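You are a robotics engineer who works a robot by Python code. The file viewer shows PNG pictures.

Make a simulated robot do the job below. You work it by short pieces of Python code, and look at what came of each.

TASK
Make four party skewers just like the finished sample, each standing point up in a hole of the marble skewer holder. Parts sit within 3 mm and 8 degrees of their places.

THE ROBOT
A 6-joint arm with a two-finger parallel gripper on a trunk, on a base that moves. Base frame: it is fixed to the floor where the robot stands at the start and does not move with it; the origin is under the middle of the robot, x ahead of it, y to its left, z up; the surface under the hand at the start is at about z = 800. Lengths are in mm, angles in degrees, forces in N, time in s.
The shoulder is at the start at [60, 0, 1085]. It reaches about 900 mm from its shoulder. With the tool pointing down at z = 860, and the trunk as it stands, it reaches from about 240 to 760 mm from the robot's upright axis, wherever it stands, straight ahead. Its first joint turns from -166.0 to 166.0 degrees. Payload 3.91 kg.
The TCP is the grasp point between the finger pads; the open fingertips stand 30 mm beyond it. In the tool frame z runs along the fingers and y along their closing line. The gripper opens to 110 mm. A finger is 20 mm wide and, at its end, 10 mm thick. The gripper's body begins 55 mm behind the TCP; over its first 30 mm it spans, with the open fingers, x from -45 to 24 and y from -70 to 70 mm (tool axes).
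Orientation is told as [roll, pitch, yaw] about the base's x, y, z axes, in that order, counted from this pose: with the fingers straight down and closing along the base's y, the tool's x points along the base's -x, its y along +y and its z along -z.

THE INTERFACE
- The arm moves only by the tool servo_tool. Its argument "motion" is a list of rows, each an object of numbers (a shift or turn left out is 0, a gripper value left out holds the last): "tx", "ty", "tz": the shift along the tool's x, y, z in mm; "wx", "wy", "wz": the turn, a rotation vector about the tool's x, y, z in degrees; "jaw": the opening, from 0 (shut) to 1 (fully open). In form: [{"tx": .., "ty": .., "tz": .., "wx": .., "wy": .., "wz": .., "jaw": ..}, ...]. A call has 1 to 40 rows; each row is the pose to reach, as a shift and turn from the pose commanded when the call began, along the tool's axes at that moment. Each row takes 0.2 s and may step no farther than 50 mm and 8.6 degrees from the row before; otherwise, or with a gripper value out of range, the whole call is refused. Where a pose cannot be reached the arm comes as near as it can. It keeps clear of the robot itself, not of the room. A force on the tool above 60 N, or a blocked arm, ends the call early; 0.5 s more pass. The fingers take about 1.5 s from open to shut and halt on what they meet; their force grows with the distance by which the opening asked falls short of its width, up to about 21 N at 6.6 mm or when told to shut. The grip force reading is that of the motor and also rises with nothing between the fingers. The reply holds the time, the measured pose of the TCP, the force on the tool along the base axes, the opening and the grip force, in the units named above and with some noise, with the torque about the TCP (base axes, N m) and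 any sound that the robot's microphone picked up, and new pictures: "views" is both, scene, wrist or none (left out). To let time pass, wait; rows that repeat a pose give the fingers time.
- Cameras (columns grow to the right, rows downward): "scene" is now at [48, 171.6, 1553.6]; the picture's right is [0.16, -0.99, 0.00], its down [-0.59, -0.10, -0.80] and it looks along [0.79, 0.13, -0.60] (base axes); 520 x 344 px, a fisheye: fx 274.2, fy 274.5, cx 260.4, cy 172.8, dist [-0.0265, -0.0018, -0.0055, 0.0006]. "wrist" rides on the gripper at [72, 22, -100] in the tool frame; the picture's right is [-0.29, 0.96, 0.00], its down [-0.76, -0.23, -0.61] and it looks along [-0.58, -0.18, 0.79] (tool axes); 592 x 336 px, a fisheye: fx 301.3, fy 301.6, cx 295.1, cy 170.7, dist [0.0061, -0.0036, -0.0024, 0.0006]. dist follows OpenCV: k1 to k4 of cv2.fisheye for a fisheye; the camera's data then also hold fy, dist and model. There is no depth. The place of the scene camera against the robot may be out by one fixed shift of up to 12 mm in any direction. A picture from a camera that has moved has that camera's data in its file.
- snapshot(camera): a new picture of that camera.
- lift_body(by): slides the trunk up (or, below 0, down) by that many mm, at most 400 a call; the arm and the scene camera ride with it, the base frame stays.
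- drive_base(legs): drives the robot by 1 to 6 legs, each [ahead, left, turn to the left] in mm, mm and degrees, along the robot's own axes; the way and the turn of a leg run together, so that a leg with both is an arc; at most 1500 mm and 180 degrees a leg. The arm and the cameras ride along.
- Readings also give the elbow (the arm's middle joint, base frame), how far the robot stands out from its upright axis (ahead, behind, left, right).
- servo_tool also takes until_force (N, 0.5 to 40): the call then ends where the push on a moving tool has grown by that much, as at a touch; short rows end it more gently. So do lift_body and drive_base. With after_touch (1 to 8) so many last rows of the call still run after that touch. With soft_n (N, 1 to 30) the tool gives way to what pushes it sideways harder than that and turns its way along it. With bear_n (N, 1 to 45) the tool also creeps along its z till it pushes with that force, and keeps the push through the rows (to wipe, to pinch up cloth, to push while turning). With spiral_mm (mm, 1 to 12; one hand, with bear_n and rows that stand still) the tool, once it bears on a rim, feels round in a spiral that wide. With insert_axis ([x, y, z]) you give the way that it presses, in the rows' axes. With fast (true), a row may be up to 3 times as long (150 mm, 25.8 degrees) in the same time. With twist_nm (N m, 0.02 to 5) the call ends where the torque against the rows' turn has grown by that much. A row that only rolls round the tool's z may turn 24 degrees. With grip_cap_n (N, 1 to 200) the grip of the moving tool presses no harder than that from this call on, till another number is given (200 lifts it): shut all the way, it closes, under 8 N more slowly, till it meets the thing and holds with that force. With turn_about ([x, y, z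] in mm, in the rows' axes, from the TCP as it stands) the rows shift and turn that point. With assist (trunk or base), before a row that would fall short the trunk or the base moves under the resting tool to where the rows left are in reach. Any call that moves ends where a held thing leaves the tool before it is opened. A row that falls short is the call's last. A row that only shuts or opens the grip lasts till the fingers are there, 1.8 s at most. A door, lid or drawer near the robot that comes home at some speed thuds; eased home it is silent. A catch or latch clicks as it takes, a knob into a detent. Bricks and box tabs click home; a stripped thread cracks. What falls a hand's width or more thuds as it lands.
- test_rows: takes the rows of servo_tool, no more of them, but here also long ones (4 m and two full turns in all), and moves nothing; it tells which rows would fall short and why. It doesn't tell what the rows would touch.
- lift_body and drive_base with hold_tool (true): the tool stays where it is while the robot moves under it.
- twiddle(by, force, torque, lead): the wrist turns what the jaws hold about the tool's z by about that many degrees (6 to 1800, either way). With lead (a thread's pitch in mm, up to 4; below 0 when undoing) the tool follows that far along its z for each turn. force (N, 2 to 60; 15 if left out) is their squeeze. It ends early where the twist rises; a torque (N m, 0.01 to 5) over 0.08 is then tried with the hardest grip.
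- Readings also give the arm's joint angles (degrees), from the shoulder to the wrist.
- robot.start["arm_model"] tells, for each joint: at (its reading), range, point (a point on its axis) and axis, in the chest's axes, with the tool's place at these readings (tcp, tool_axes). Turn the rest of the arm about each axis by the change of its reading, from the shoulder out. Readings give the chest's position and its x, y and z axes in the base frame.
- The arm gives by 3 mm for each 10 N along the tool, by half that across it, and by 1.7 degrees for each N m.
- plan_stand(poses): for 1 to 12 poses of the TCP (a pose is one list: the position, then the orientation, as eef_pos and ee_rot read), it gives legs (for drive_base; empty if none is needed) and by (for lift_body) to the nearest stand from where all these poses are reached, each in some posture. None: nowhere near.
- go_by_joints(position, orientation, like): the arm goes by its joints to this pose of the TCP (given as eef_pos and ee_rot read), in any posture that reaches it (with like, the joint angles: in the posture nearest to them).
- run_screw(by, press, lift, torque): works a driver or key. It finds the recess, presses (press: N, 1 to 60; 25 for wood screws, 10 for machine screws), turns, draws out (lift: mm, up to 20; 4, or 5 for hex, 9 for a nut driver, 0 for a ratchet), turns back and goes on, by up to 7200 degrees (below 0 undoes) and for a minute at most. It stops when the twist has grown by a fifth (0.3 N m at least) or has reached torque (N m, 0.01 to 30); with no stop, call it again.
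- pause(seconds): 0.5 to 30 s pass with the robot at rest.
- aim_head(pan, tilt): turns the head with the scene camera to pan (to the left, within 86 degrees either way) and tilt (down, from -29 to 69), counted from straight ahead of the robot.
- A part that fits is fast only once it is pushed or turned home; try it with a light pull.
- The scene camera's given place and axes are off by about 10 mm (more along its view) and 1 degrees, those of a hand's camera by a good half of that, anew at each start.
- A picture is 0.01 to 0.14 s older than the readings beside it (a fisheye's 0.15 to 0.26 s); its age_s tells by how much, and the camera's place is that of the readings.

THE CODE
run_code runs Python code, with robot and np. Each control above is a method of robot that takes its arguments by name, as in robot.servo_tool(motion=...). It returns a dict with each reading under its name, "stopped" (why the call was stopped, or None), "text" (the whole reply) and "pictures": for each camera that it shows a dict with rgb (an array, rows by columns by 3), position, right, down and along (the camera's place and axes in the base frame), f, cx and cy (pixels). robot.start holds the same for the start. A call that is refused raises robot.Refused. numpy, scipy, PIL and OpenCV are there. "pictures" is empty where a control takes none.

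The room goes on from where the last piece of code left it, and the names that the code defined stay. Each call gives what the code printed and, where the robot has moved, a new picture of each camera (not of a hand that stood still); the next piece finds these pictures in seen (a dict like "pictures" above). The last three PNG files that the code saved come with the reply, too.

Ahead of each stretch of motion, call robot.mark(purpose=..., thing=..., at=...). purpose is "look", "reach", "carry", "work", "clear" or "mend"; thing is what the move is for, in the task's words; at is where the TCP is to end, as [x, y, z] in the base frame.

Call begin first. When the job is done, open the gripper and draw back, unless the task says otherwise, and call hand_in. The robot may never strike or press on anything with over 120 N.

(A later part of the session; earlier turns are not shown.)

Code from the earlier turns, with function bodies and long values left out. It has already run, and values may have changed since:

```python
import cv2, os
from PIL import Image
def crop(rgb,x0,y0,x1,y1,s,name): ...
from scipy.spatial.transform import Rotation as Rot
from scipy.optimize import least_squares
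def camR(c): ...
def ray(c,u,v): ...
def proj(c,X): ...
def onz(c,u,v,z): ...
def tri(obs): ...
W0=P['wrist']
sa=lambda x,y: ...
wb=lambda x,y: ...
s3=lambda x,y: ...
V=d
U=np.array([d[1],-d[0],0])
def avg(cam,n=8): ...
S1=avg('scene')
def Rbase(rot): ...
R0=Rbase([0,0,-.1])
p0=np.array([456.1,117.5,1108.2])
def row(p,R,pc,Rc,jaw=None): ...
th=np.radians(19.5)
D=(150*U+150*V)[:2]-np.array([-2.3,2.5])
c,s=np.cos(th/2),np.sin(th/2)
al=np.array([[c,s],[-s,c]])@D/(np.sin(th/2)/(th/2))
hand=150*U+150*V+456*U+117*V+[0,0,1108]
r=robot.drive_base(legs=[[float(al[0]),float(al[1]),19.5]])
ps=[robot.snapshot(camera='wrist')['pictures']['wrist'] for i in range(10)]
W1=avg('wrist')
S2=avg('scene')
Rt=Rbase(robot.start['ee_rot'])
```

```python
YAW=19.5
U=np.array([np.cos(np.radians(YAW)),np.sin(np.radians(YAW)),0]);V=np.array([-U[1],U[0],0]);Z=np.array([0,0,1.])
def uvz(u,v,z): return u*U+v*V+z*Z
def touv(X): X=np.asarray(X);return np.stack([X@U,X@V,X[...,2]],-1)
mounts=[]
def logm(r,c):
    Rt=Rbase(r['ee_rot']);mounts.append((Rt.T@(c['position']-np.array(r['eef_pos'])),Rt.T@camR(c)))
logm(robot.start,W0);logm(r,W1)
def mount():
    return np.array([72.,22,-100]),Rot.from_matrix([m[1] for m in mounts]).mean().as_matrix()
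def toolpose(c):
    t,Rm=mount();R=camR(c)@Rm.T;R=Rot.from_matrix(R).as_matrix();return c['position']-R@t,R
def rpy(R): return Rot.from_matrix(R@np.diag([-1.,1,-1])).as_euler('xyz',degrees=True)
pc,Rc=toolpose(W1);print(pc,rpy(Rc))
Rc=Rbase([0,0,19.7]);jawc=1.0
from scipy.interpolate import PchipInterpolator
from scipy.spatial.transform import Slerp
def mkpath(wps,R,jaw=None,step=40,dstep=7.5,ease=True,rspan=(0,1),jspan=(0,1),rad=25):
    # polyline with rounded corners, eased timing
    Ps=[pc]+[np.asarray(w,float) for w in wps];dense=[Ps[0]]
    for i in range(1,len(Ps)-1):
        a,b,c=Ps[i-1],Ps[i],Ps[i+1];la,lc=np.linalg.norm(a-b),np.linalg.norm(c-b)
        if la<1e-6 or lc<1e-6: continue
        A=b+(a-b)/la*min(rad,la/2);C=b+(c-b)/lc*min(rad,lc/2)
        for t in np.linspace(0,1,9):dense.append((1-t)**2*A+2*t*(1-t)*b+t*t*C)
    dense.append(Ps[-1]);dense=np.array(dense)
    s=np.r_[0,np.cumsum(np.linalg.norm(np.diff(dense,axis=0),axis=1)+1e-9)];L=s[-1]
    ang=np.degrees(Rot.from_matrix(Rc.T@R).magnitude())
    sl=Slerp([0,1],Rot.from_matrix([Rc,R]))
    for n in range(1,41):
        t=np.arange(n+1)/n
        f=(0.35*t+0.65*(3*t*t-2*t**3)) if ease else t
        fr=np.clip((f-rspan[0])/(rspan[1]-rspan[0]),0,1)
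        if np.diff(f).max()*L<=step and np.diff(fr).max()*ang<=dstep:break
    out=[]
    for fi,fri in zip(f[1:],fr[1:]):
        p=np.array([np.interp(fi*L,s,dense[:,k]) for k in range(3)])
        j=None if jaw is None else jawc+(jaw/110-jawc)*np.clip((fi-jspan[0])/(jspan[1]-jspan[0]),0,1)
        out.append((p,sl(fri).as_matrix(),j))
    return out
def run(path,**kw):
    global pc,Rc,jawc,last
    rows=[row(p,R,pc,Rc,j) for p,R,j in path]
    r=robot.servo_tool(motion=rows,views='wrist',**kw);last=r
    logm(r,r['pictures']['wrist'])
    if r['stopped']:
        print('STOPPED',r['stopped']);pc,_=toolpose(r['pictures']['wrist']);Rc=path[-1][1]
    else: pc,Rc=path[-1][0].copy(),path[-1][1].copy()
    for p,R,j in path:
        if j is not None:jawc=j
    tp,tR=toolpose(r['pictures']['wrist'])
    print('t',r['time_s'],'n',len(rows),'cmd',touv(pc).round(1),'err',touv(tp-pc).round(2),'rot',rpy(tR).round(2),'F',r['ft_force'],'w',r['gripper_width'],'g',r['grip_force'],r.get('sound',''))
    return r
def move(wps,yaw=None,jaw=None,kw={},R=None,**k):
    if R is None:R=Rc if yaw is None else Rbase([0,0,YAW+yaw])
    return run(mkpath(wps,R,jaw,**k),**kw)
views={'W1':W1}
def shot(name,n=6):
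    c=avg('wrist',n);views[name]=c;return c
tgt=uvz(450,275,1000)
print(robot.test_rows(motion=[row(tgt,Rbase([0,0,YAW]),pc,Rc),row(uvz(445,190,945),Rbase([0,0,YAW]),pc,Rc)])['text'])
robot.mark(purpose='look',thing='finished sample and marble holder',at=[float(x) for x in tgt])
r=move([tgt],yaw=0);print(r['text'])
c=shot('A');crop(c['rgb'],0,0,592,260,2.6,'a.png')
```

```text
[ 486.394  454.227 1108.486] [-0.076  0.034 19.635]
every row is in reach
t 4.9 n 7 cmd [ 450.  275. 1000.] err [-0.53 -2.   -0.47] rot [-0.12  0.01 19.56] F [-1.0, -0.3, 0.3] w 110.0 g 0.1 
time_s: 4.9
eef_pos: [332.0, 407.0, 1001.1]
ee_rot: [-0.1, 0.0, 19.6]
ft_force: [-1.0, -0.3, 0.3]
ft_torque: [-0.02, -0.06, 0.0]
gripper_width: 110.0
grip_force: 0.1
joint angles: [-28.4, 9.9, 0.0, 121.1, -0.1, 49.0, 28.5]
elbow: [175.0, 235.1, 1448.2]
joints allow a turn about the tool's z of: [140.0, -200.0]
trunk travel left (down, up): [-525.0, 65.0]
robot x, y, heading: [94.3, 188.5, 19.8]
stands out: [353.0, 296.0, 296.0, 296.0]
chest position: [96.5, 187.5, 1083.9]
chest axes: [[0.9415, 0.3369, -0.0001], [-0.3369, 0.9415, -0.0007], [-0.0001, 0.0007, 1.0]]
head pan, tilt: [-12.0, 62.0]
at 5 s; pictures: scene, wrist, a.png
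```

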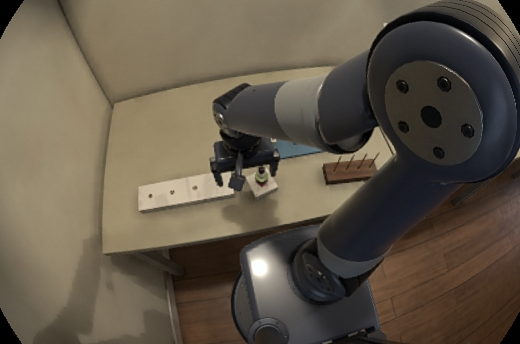

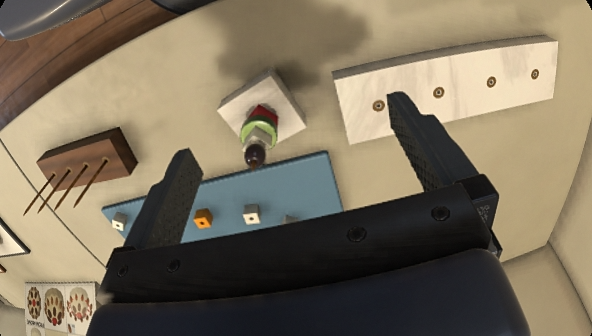

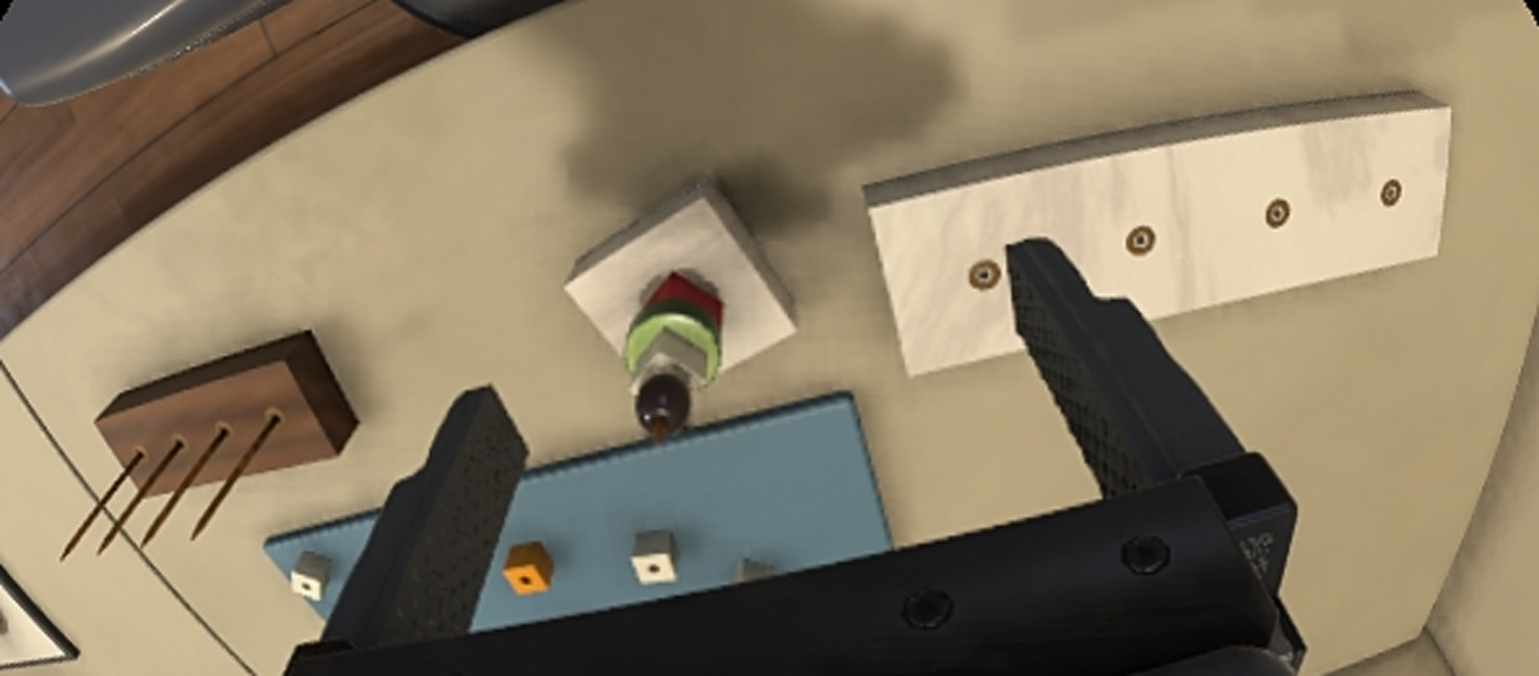

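```python
A=views['A']
def S(x0,y0,s): return lambda x,y:(x0+(x+.5)/s-.5,y0+(y+.5)/s-.5)
a=S(0,0,2.6);w1=S(0,0,4)
for k,(p,q) in {'w1':((306,586),(394,433)),'o1':((526,580),(714,365)),'w2':((654,568),(905,325)),'bc':((851,396),(1192,45)),'h0':((274,417),(388,124)),'t3':((62,560),(47,321)),'blk':((286,361),(414,28)),'blk2':((335,450),(465,170))}.items():
    X,rr=tri([(A,*a(*p)),(W1,*w1(*q))]);print(k,touv(X),rr)
s2=S(120,70,6)
for k,(p,q) in {'olive':((662,402),(849,598)),'m0':((984,274),(590,681)),'m1':((1140,240),(449,706)),'m2':((1277,213),(313,733)),'m3':((1391,192),(182,754))}.items():
    X,rr=tri([(A,*a(*p)),(S2,*s2(*q))]);print(k,touv(X),rr,touv(onz(A,*a(*p),830)))
crop(A['rgb'],205,55,315,180,8,'a.png')
crop(A['rgb'],350,55,550,130,7,'b.png')
```

```text
w1 [608.004 -72.873 816.491] [array([ 0.72, -0.18]), array([-0.741,  0.108])]
o1 [636.657  78.458 815.801] [array([ 0.931, -0.221]), array([-0.949,  0.152])]
w2 [647.712 151.646 814.092] [array([ 1.176, -0.259]), array([-1.186,  0.201])]
bc [588.581 273.907 788.135] [array([ 1.198, -0.251]), array([-1.118,  0.22 ])]
h0 [496.885  -5.633 813.331] [array([ 1.222, -0.232]), array([-1.139,  0.094])]
t3 [ 485.655 -122.906  906.411] [array([ 0.46 , -0.111]), array([-0.457,  0.041])]
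blk [470.964  24.028 814.104] [array([ 0.724, -0.143]), array([-0.662,  0.052])]
blk2 [528.416  14.541 809.348] [array([ 1.232, -0.251]), array([-1.17 ,  0.121])]
olive [524.994 206.607 851.754] [array([-0.976, -1.738]), array([-0.291, -0.647])] [540.36  199.033 830.   ]
m0 [471.525 324.142 919.34 ] [array([-0.079, -1.082]), array([ 0.012, -0.29 ])] [519.343 338.421 830.   ]
m1 [505.218 393.968 854.928] [array([-0.199, -1.206]), array([-0.03 , -0.405])] [519.612 404.177 830.   ]
m2 [512.551 462.985 839.983] [array([-0.304, -1.738]), array([-0.067, -0.633])] [519.839 469.883 830.   ]
m3 [516.754 532.163 833.191] [array([-0.179, -0.971]), array([-0.037, -0.369])] [519.65  535.402 830.   ]
at 5 s; pictures: a.png, b.png
```

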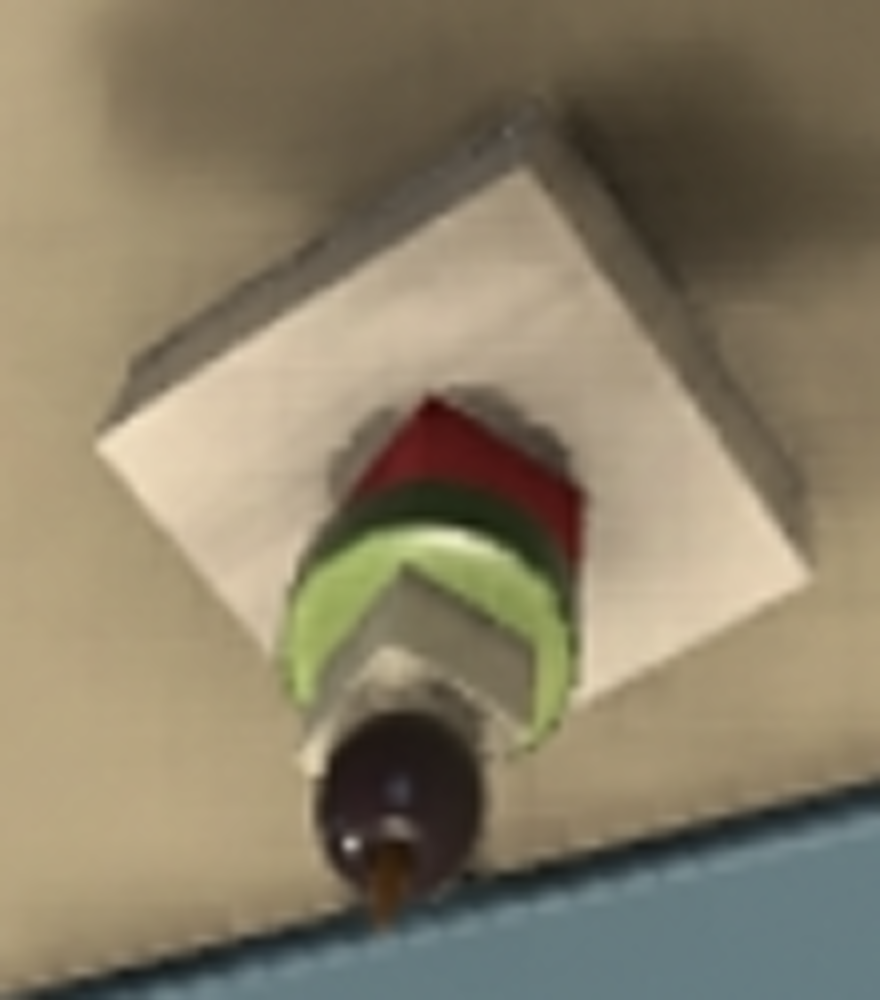

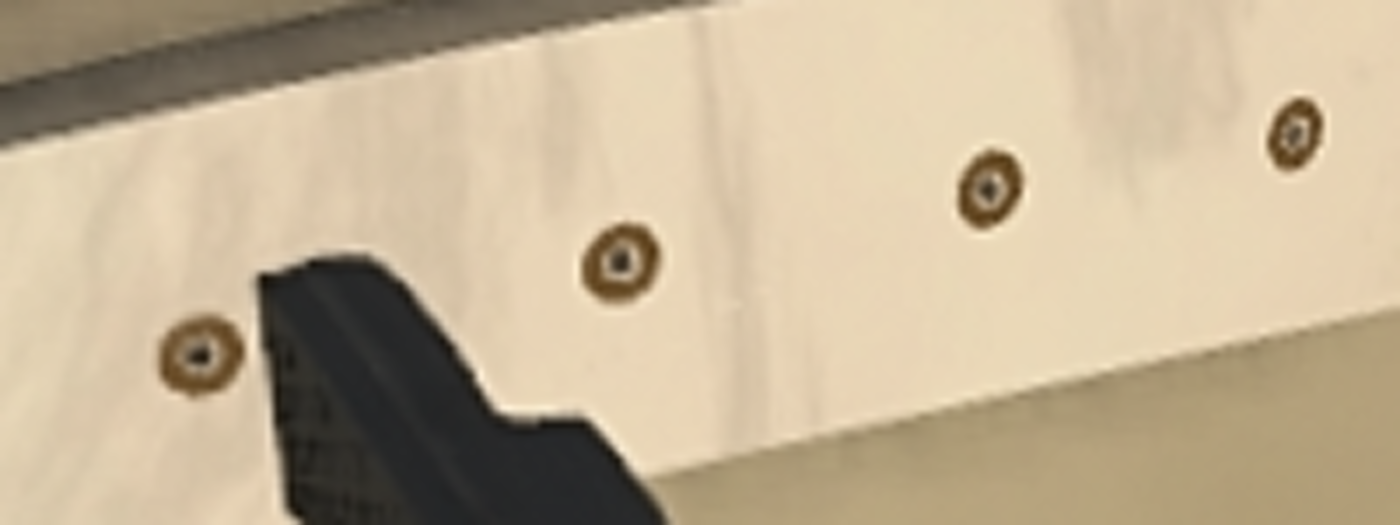

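```python
tgt=uvz(438,125,945)
robot.mark(purpose='reach',thing='first skewer',at=[float(x) for x in tgt])
r=move([tgt],yaw=0,jaw=22)
c=shot('B');crop(c['rgb'],0,0,592,260,2.6,'a.png')
r=None
```

```text
t 6.6 n 6 cmd [438. 125. 945.] err [-0.11 -2.24 -0.01] rot [-0.11 -0.19 19.54] F [-0.6, 1.1, -0.1] w 21.8 g 0.1
at 7 s; pictures: scene, wrist, a.png
```

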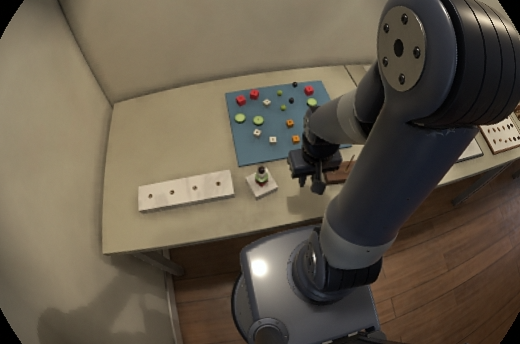

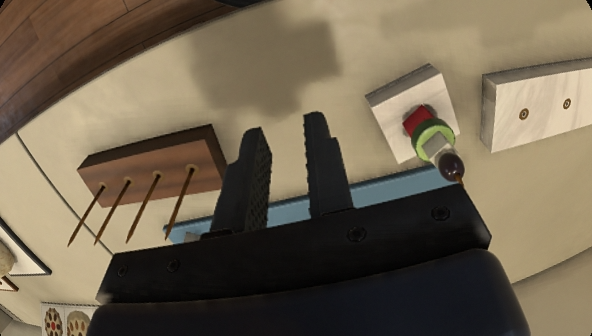

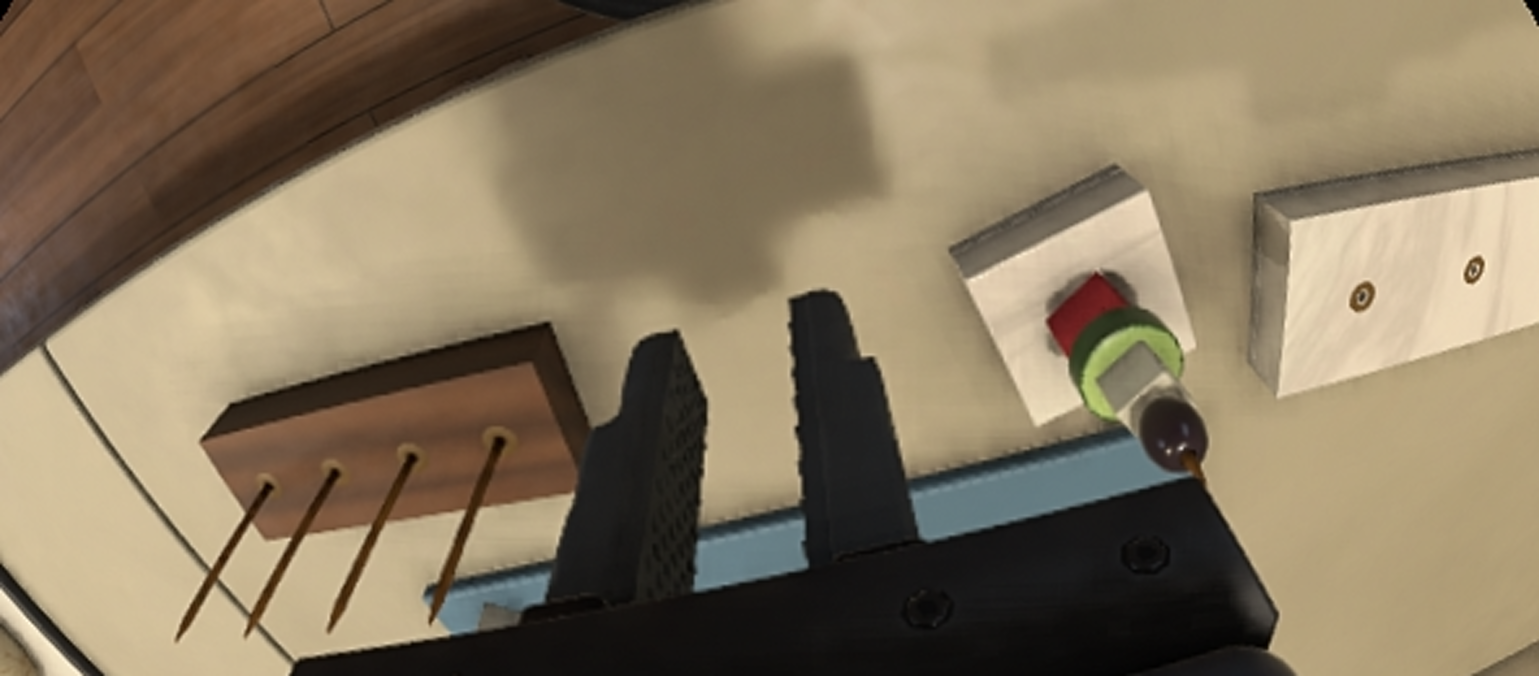

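```python
from PIL import ImageDraw
def zoom(c,x0,y0,x1,y1,s,marks=(),gam=1.0,tick=5):
    rgb=c['rgb'] if isinstance(c,dict) else c
    H,Wd=rgb.shape[:2]
    M=np.array([[s,0,-x0*s],[0,s,-y0*s]],float)
    im=cv2.warpAffine(rgb,M,(int((x1-x0)*s),int((y1-y0)*s)),flags=cv2.INTER_CUBIC)
    if gam!=1: im=(255*(im/255.)**gam).astype(np.uint8)
    im=Image.fromarray(im);d=ImageDraw.Draw(im)
    for mk in marks:
        x,y=(mk[0]-x0)*s,(mk[1]-y0)*s;col=mk[2] if len(mk)>2 else 'cyan'
        d.line([x-4,y,x+4,y],fill=col);d.line([x,y-4,x,y+4],fill=col)
    return im
B=views['B']
zoom(B,55,110,235,260,7).save('a.png')
zoom(B,355,55,585,200,6).save('b.png')
zoom(A,10,115,150,225,9).save('c.png')
```

```text
at 7 s; pictures: a.png, b.png, c.png
```

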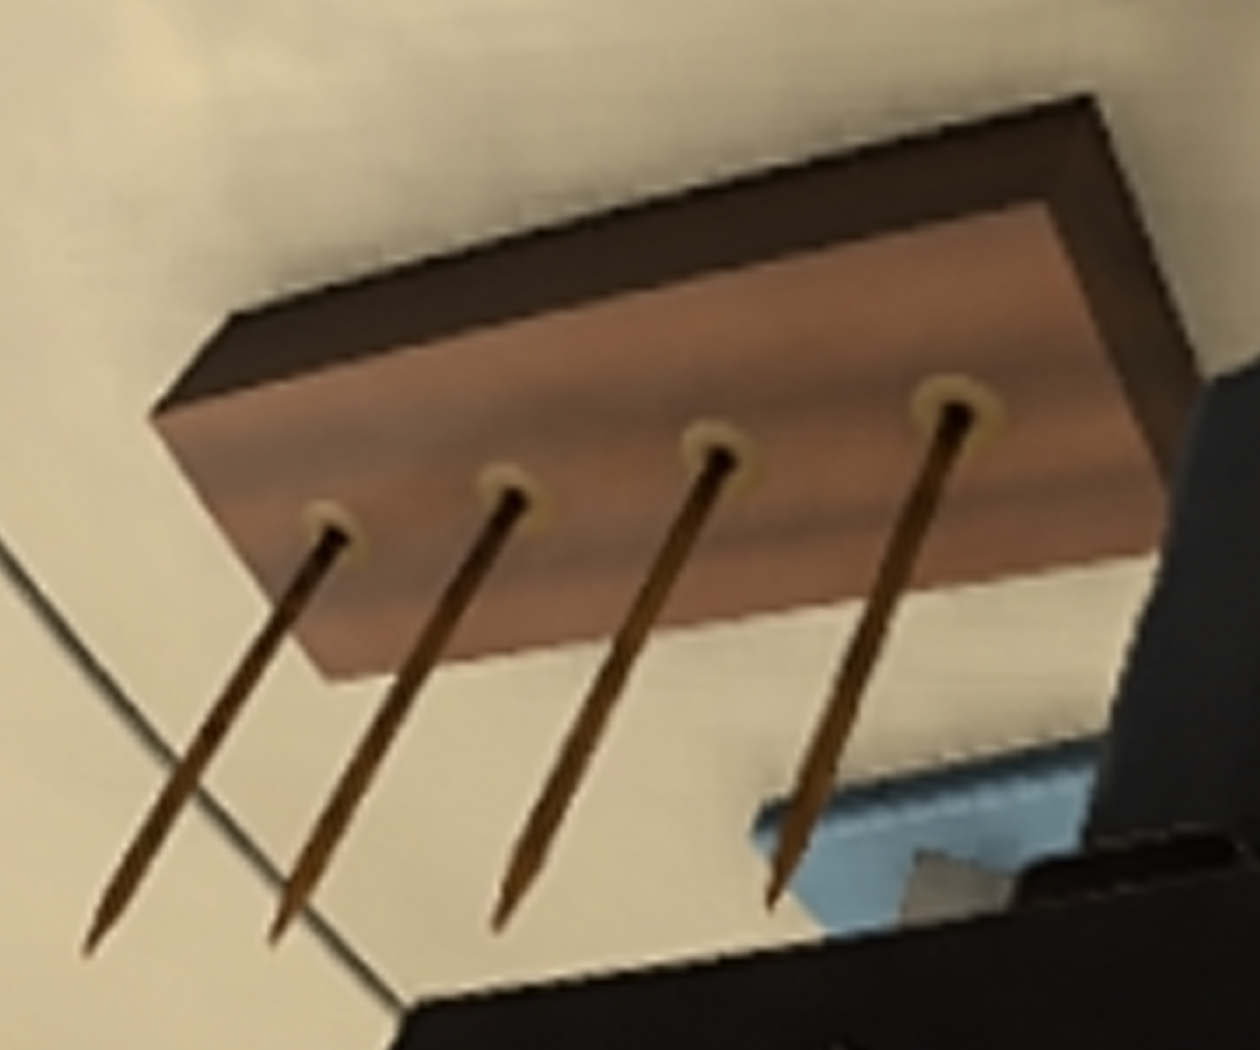

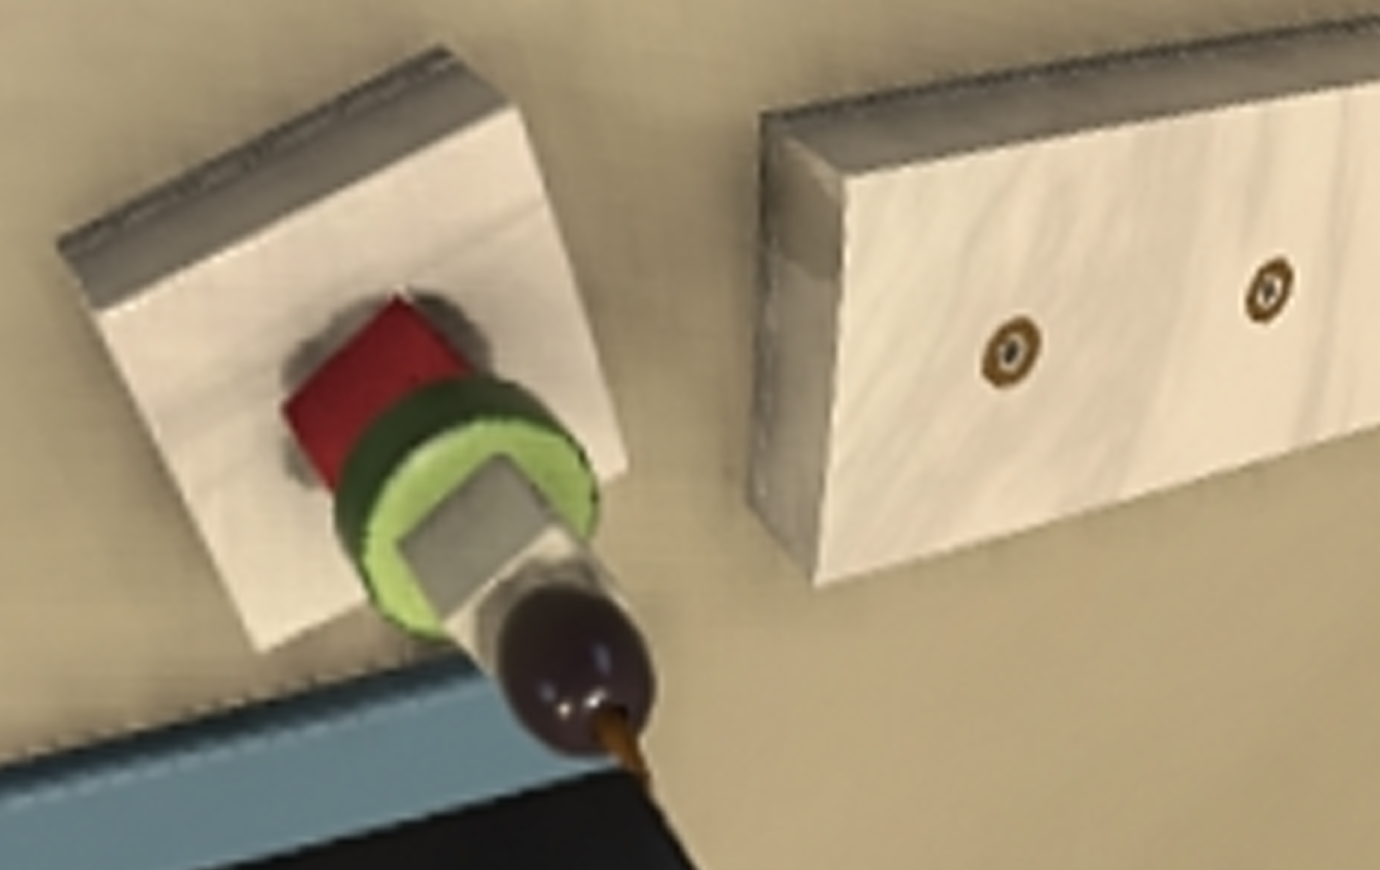

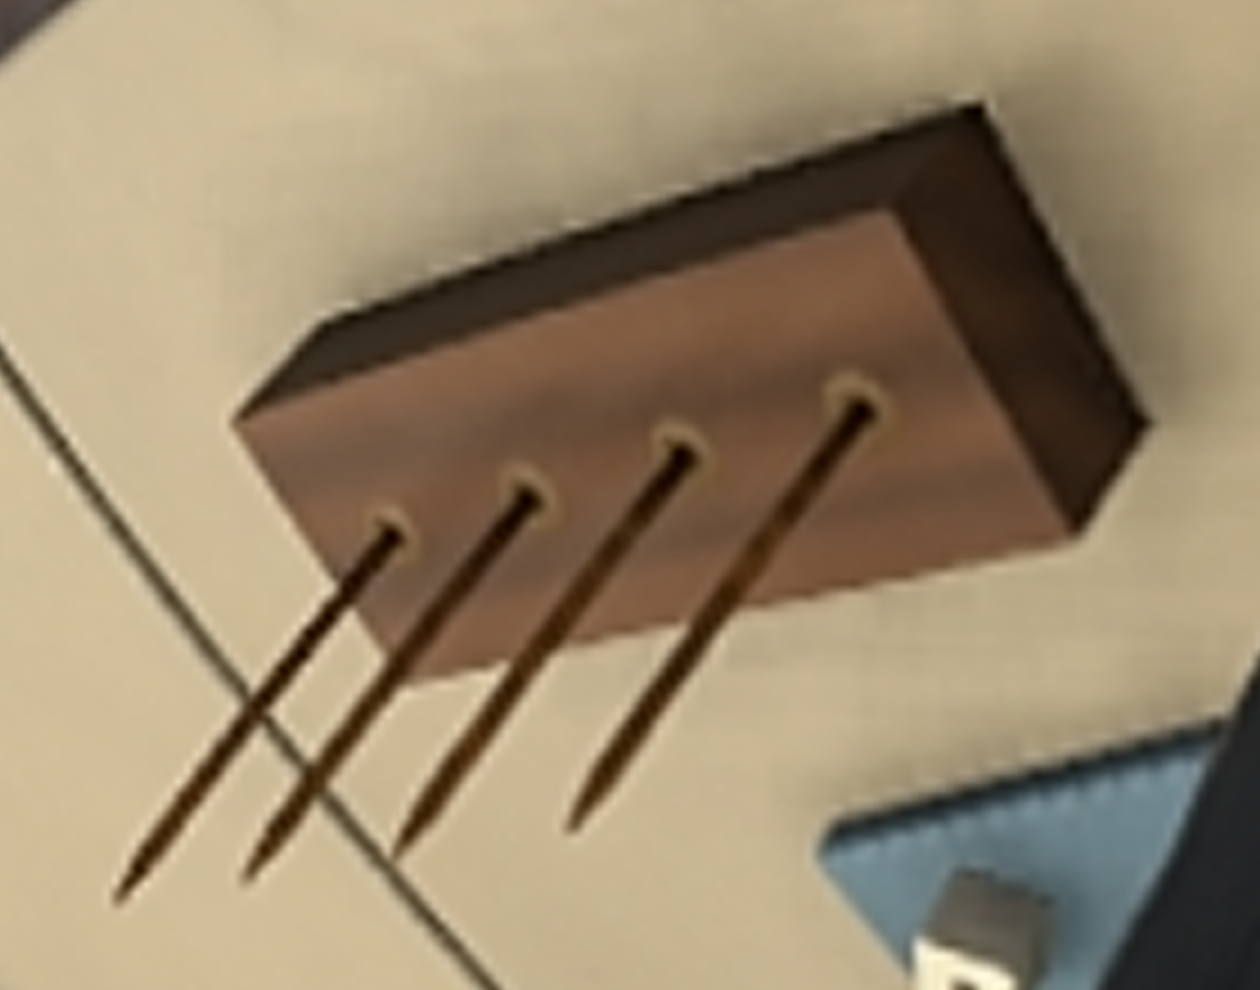

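```python
Zm=lambda x0,y0,s:(lambda x,y:(x0+x/s,y0+y/s))
OBS={} # (view,name)->(u,v)
def add(view,f,d):
    for k,p in d.items(): OBS[(view,k)]=np.array(f(*p))
add('B',Zm(55,110,7),dict(h0=(957,410),h1=(719,456),h2=(513,498),h3=(334,536),t0=(769,914),t1=(494,936),t2=(270,949),t3=(85,959),bNL=(1046,201),bNR=(150,415),bFR=(328,686),bNLb=(1092,92),bNRb=(232,314)))
add('A',Zm(10,115,9),dict(h0=(861,406),h1=(682,453),h2=(527,496),h3=(390,533),t0=(568,835),t1=(394,861),t2=(243,886),t3=(114,909),bNL=(890,207),bNR=(231,424),bFL=(1078,540),bNLb=(982,100),bNRb=(322,324),bFLb=(1155,424)))
add('B',Zm(355,55,6),dict(m0=(1011,352),m1=(1269,290),mNR=(846,178),mFR=(815,586),sa=(516,106),sb=(101,314),sc=(260,654),sd=(628,467),rA=(400,294),rB=(281,408),wA=(503,453),wB=(396,544)))
add('A',S(350,55,7),dict(m0=(201,354),m1=(621,262),m2=(990,189),m3=(1295,134)))
add('A',S(205,55,8),dict(sa=(526,168),sb=(95,446),sd=(814,576),rA=(432,394),wA=(405,563)))
zoom(W1,0,0,170,170,7).save('a.png')
zoom(A,140,80,420,200,5,gam=.6).save('b.png')
zoom(B,200,100,370,240,8,gam=.6).save('c.png')
```

```text
at 7 s; pictures: a.png, b.png, c.png
```

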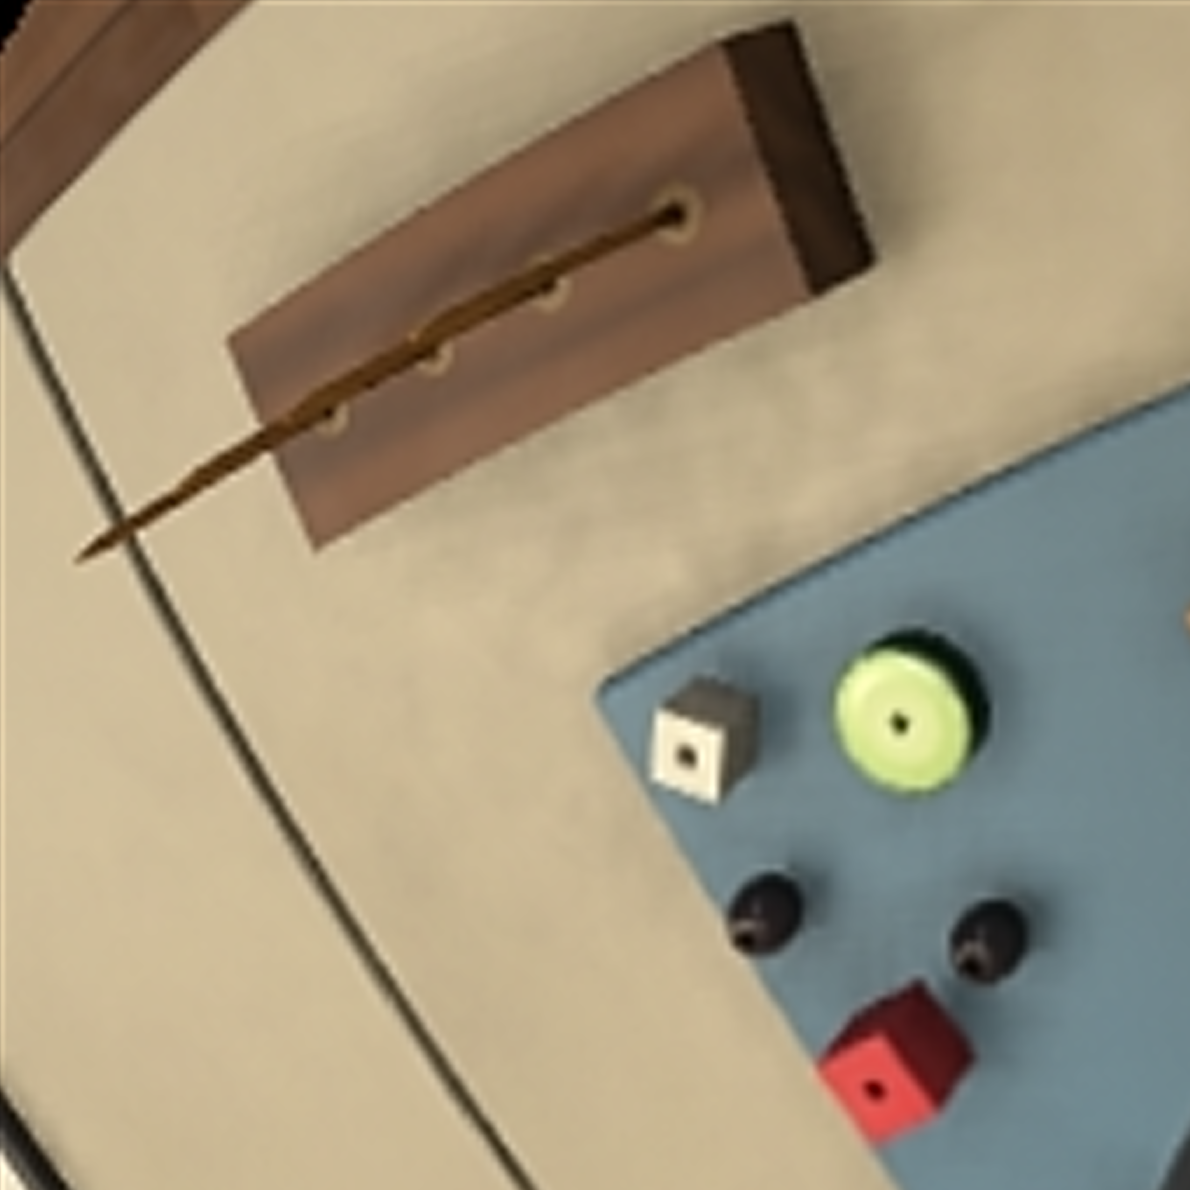

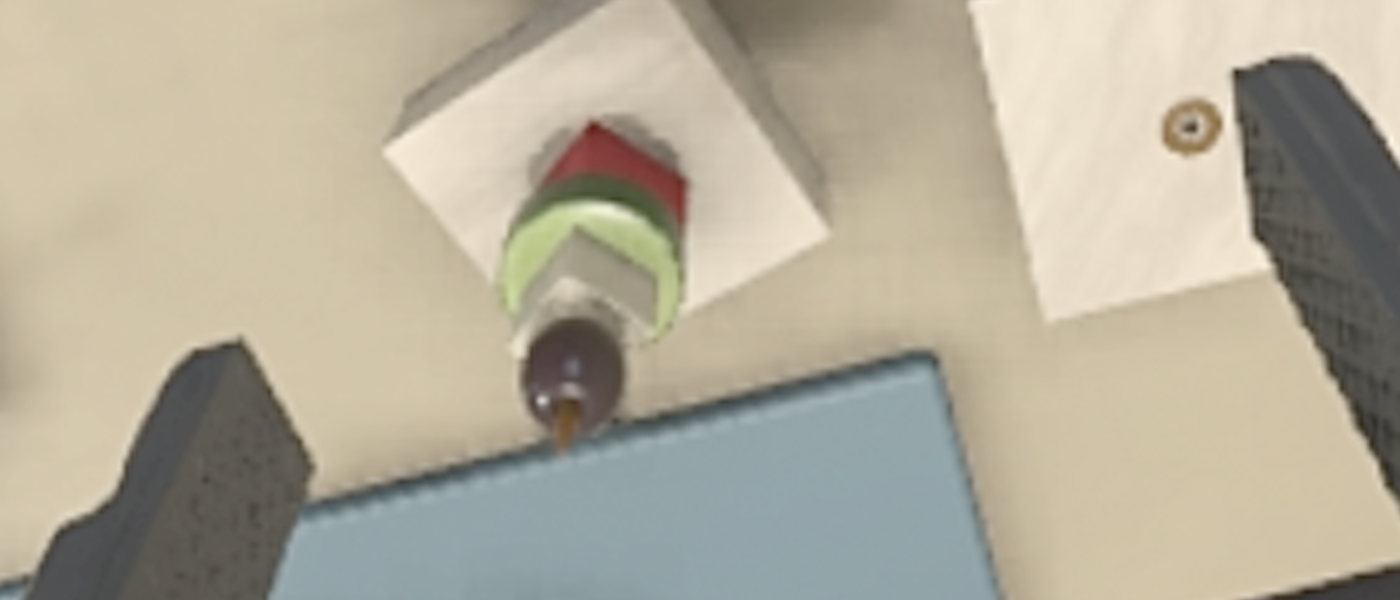

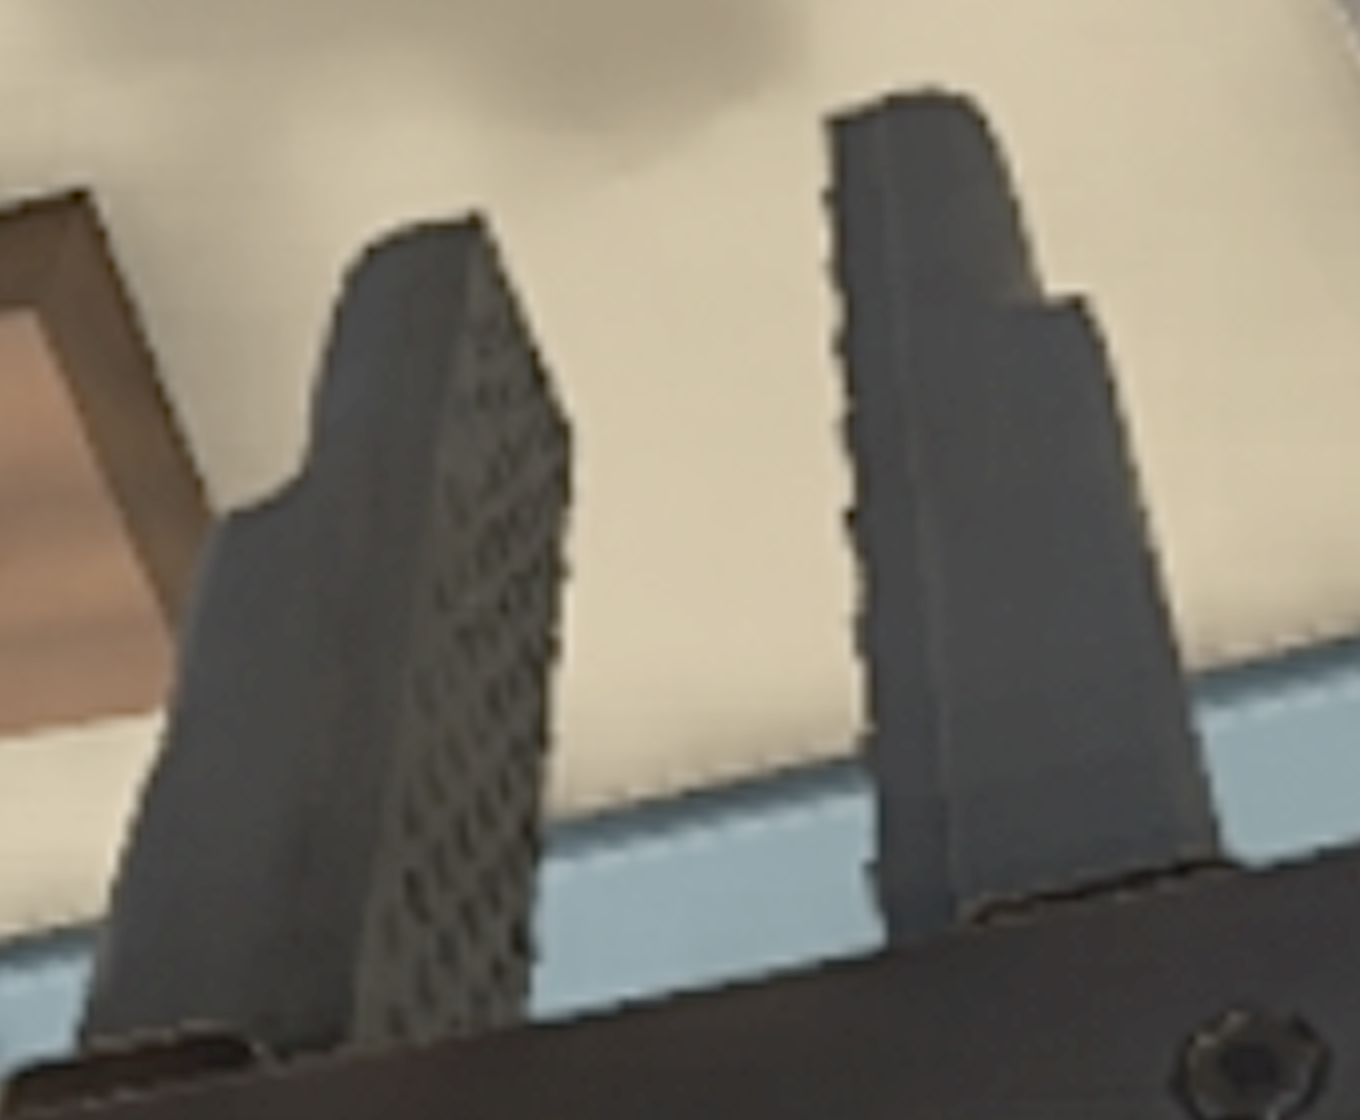

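```python
views['W0']=W0
add('W1',Zm(0,0,7),dict(h0=(674,213),t3=(74,564),bNL=(721,42),bNR=(226,341),bFR=(315,554),bFL=(812,298),bNLb=(793,19),bFLb=(877,263)))
add('A',Zm(140,80,5),dict(mFR=(1047,323),st=(561,457)))
def dark(c,u,v,rad=2.6):
    g=c['rgb'].astype(float).max(2) 
    for it in range(6):
        x0,y0=int(round(u)),int(round(v));R_=int(rad)+2
        yy,xx=np.mgrid[y0-R_:y0+R_+1,x0-R_:x0+R_+1];p=g[yy,xx];d=np.hypot(xx-u,yy-v)
        bg=np.median(p[(d>rad-.3)&(d<rad+1)]);w=np.clip(bg*0.95-p,0,None)*np.clip(rad+.5-d,0,1)
        u,v=(w*xx).sum()/w.sum(),(w*yy).sum()/w.sum()
    return np.array([u,v])
for k,p in dict(w1=(394,433),c1=(516,414),o1=(714,365),o2=(793,516),w2=(905,325),w3=(1056,384),c2=(1070,516),c3=(1236,528),w4=(1023,692),r1=(1248,708),r2=(1137,770),r4=(501,624)).items(): OBS[('W1',k)]=dark(W1,*w1(*p))
for k,p in dict(w1=(540,475),c1=(686,423),o1=(919,328),o2=(982,462),w2=(1086,258),w3=(1197,290),c2=(1190,408),c3=(1299,390),w4=(1152,581),r1=(1314,545),r2=(1234,627),c4=(828,712),r4=(668,654)).items(): OBS[('W0',k)]=dark(W0,*wb(*p))
add('W0',wb,dict(h0=(528,122),h1=(421,182),h2=(315,241),h3=(215,302)))
for k,p in dict(w1=(306,586),o1=(526,580),w2=(654,568)).items(): OBS[('A',k)]=dark(A,*a(*p),rad=2.2)
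FING=[] # (sx, y, uv)
fa=Zm(140,80,5);fb=Zm(200,100,8)
FING+=[(1,-55,fa(241,336)),(-1,-55,fa(315,468)),(1,55,fa(1233,71)),(-1,55,fa(1253,236)),(1,-11,fb(481,210)),(-1,-11,fb(573,425)),(1,11,fb(823,118))]
MT,MR=mount()   # frozen nominal mount
def mount(): return MT,MR
from scipy.sparse import lil_matrix
LM={};HE=np.zeros(6);VP={}
def truecam(c,he=None,dv=None):
    he=HE if he is None else he
    if '_tp' not in c: c['_tp']=toolpose(c)
    p,R=c['_tp']
    if dv is not None: p=p+dv[:3];R=Rot.from_rotvec(np.radians(dv[3:])).as_matrix()@R
    Rcam=R@Rot.from_rotvec(np.radians(he[3:])).as_matrix()@MR
    o=dict(c);o['position']=p+R@(MT+he[:3]);o['right'],o['down'],o['along']=Rcam.T;o['tp']=p;o['tR']=R
    return o
def toolcam(he=None):
    c={k:W1[k] for k in('f','fy','cx','cy','dist')};c['_tp']=(np.zeros(3),np.eye(3));return truecam(c,he)
def TC(n): return truecam(views[n],HE,VP.get(n))
SIGP,SIGR=0.4,0.07
EXTRA=[]
def BA(verbose=True):
    global HE,FP
    vs=sorted({v for v,k in OBS});cnt={}
    for v,k in OBS:cnt[k]=cnt.get(k,0)+1
    ks=sorted(k for k in cnt if cnt[k]>=2)
    for k in ks:
        if k not in LM: LM[k]=tri([(TC(v),*OBS[(v,kk)]) for v,kk in OBS if kk==k])[0]
    byv={v:[k for k in ks if (v,k) in OBS] for v in vs};ki={k:i for i,k in enumerate(ks)}
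    uv={v:np.array([OBS[(v,k)] for k in byv[v]]).reshape(-1,2) for v in vs};idx={v:[ki[k] for k in byv[v]] for v in vs}
    x0=np.r_[HE,10,30,np.concatenate([VP.get(v,np.zeros(6)) for v in vs]),np.concatenate([LM[k] for k in ks])];nv=len(vs)
    def res(x,rep=False):
        he=x[:6];out=[he[:3]/4,he[3:]/.6,[(x[6]-10)/1,(x[7]-30)/.3]];L=x[8+6*nv:].reshape(-1,3)
        tc=toolcam(he);e=proj(tc,np.array([[s*x[6],y,x[7]] for s,y,_ in FING]))-np.array([f[2] for f in FING]);out.append(e.ravel()/.5)
        if rep:print('fing',e.round(1).tolist())
        for i,v in enumerate(vs):
            dv=x[8+6*i:14+6*i];sg=np.array([SIGP]*3+[SIGR]*3)
            if v=='W0':sg=np.array([5,5,1,.1,.1,.5])
            out.append(dv/sg)
            if len(idx[v]):
                e=proj(truecam(views[v],he,dv),L[idx[v]])-uv[v];out.append(e.ravel()/.25)
                if rep:print(v,dv.round(2),'rms %.2f'%np.sqrt((e**2).mean()),{k:q.round(1).tolist() for k,q in zip(byv[v],e) if np.hypot(*q)>.7})
        for f in EXTRA: out.append(f(lambda k:L[ki[k]] if k in ki else None))
        return np.concatenate(out)
    s=least_squares(res,x0,loss='soft_l1',f_scale=2,x_scale='jac');x=s.x
    HE=x[:6];FP=x[6:8]
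    for i,v in enumerate(vs):VP[v]=x[8+6*i:14+6*i]
    for i,k in enumerate(ks):LM[k]=x[8+6*nv+3*i:11+6*nv+3*i]
    if verbose:
        res(x,True);C=np.linalg.pinv(s.jac.T@s.jac);print('HE',HE,'sd',np.sqrt(np.diag(C))[:6],'FP',FP)
def level(groups,sig=.3):
    def f(g):
        o=[]
        for G in groups:
            z=np.array([g(k)[2] for k in G if g(k) is not None])
            if len(z):o.append((z-z.mean())/sig)
        return np.concatenate(o)
    return f
EXTRA=[level([['h0','h1','h2','h3','bNL','bNR','bFL','bFR'],['m0','m1','m2','m3','mFR'],['w1','w2','w3','w4'],['c1','c2','c3','c4'],['r1','r2','r3','r4'],['sa','sb','sd']])]
BA()
for k in sorted(LM):print(k,touv(LM[k]).round(1))
```

```text
fing [[-0.4, -0.5], [-0.8, -0.9], [-0.0, 0.9], [0.1, -0.2], [0.9, -0.5], [0.9, 1.8], [-0.7, 0.2]]
A [ 0.88  0.63  0.77 -0.03 -0.11  0.12] rms 0.15 {'sb': [0.3, -0.7]}
B [-0.53 -0.1  -1.04  0.07  0.07 -0.  ] rms 0.12 {}
W0 [ 4.71  0.22  0.29  0.01 -0.02  0.22] rms 0.07 {}
W1 [-0.18 -0.46  0.03 -0.06  0.03 -0.03] rms 0.08 {}
HE [ 4.845  3.064 -6.673 -0.586 -0.016 -0.977] sd [0.519 0.417 0.589 0.107 0.193 0.153] FP [ 9.533 30.029]
bFL [529.1  29.3 823.3]
bFLb [529.1  29.7 794.3]
bFR [ 516.5 -141.6  823.4]
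bNL [470.   33.9 823.2]
bNLb [469.9  33.4 793.4]
bNR [ 456.5 -136.4  823.2]
bNRb [ 457.  -138.3  792.3]
c1 [624.4  -4.2 817.1]
c2 [736.3 192.1 817.1]
c3 [758.9 251.1 817.1]
h0 [497.    6.2 823.1]
h1 [494.  -34.1 823.3]
h2 [490.8 -74.2 823.4]
h3 [ 487.9 -114.5  823.4]
m0 [524.5 350.2 820.3]
m1 [523.6 420.6 820.3]
mFR [565.4 310.9 820.3]
o1 [634.2  89.8 824.9]
o2 [701.1  92.  824.5]
r1 [833.7 236.6 831.1]
r2 [853.6 183.8 831.1]
r4 [703.2 -57.1 831.1]
rA [488.9 228.9 822.3]
sa [463.3 249.8 821.1]
sb [482.3 183.5 821.4]
sd [529.7 269.1 821. ]
t0 [498.    6.8 913.4]
t1 [495.3 -34.4 912.8]
t2 [491.9 -74.1 913.1]
t3 [ 488.3 -113.5  913.9]
w1 [608.3 -59.5 824.8]
w2 [643.3 162.9 824.8]
w3 [680.7 206.4 824.8]
w4 [805.  148.8 824.7]
wA [492.7 228.3 861.7]
at 7 s; pictures: none, as the robot has not moved
```

```python
for t,Rm in mounts: print(t,Rot.from_matrix(Rm@MR.T).as_rotvec(degrees=True))
print(last['pictures']['wrist']['position'],B['position'],seen['wrist']['position'] if 'wrist' in seen else None)
print(last['pictures']['wrist']['along'],B['along'])
print(last['text'])
import json
print(sorted(os.listdir('pics'))[-4:]);print(open('pics/'+sorted(f for f in os.listdir('pics') if f.endswith('wrist.json'))[-1]).read())
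for v in('W1','A','B'):print(v,touv(TC(v)['tp']),rpy(TC(v)['tR']),touv(views[v]['_tp'][0]))
cb=TC('B')
for k in('rA','rB'):print(k,touv(onz(cb,*OBS[('B',k)],821.2)))
for k in('wA','wB'):print(k,touv(onz(cb,*OBS[('B',k)],861.7)))
```

```text
[  72.538   21.973 -100.2  ] [ 0.01   0.056 -0.003]
[ 71.262  22.274 -99.315] [-0.037 -0.075 -0.072]
[ 71.311  22.249 -98.439] [0.015 0.012 0.019]
[  70.37    23.309 -100.487] [0.011 0.008 0.056]
[ 296.2  258.6 1044.7] [ 296.2  258.6 1044.7] [ 296.2  258.6 1044.7]
[ 0.61   0.028 -0.792] [ 0.61   0.028 -0.792]
time_s: 6.6
eef_pos: [370.7, 260.2, 944.5]
ee_rot: [-0.1, -0.2, 19.6]
ft_force: [-0.6, 1.1, -0.1]
ft_torque: [-0.05, -0.02, 0.04]
gripper_width: 21.8
grip_force: 0.1
joint angles: [6.0, 14.1, 0.0, 131.7, -0.1, 34.2, -5.9]
elbow: [210.6, 219.7, 1444.2]
joints allow a turn about the tool's z of: [180.0, -160.0]
trunk travel left (down, up): [-525.0, 65.0]
robot x, y, heading: [94.3, 188.5, 19.8]
stands out: [333.0, 296.0, 296.0, 296.0]
chest position: [96.1, 188.7, 1084.3]
chest axes: [[0.9415, 0.337, -0.0002], [-0.337, 0.9415, -0.0004], [0.0001, 0.0004, 1.0]]
head pan, tilt: [-12.0, 62.0]
['083_scene.json', '083_scene.png', '083_wrist.json', '083_wrist.png']
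{"position": [296.2, 258.6, 1044.7], "right": [-0.0475, 0.9989, -0.0014], "down": [0.7914, 0.0384, 0.61], "along": [0.6095, 0.0278, -0.7924], "f": 301.3, "cx": 295.1, "cy": 170.7, "fy": 301.6, "dist": [0.0061, -0.0036, -0.0024, 0.0006], "model": "fisheye", "age_s": 0.208}
W1 [ 609.827  265.509 1108.525] [-0.112  0.069 19.641] [ 610.151  265.882 1108.493]
A [ 450.52   273.33  1000.304] [-0.176 -0.081 19.7  ] [449.477 273.027 999.53 ]
B [437.349 122.84  943.95 ] [-0.022 -0.148 19.54 ] [437.885 122.756 944.985]
rA [489.471 229.278 821.2  ]
rB [504.297 208.977 821.2  ]
wA [492.862 228.343 861.7  ]
wB [503.307 212.621 861.7  ]
at 7 s; pictures: none, as the robot has not moved
```

```python
def lines(c,im,x0,y0,s,polys,col='cyan'):
    d=ImageDraw.Draw(im)
    for pl in polys:
        q=(proj(c,np.array(pl))-[x0,y0])*s;d.line([tuple(x) for x in q],fill=col)
    return im
def sq(cen,side,ang,z):
    a_=np.radians(ang+45+90*np.arange(5));return [uvz(cen[0]+side/2**.5*np.cos(t),cen[1]+side/2**.5*np.sin(t),z) for t in a_]
def circ(cen,dia,z):
    return [uvz(cen[0]+dia/2*np.cos(t),cen[1]+dia/2*np.sin(t),z) for t in np.linspace(0,2*np.pi,33)]
cen=(touv(LM['sb'])+touv(LM['sd'])) /2;print(cen)
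ca=TC('A');d=ray(ca,*OBS[('A','st')]);o=ca['position'];t=((uvz(*cen)-o)[:2]@d[:2])/(d[:2]@d[:2]);print('tip',touv(o+t*d))
cw=TC('W1')
for k,ps_,z in [('r1',[(1246,673),(1292,707),(1244,745),(1202,705)],831.1),('w3',[(1033,351),(1092,366),(1076,420),(1019,401)],824.8),('c2',[(1023,516),(1118,516),(1070,472),(1070,559)],817.1)]:
    X=np.array([touv(onz(cw,*w1(*p),z)) for p in ps_]);print(k,np.linalg.norm(X-np.roll(X,1,0),axis=1))
mod=[sq(cen,25,36,821.2),sq(cen,25,36,846.2),circ(cen,36,846.2),circ(cen,36,858.2),sq(cen,19,36,858.2),sq(cen,19,36,877.2),circ(cen,18,889),circ(cen,5,901)]
lines(cb,zoom(B,385,85,485,195,9),385,85,9,mod).save('a.png')
lines(ca,zoom(A,220,85,300,180,10),220,85,10,mod).save('b.png')
zoom(W1,190,70,340,225,8).save('c.png')
```

```text
[505.988 226.267 821.201]
tip [506.182 226.625 914.643]
r1 [23.652 25.989 27.591 27.727]
w3 [19.831 21.1   21.617 21.344]
c2 [25.695 36.075 25.613 37.781]
at 7 s; pictures: a.png, b.png, c.png
```

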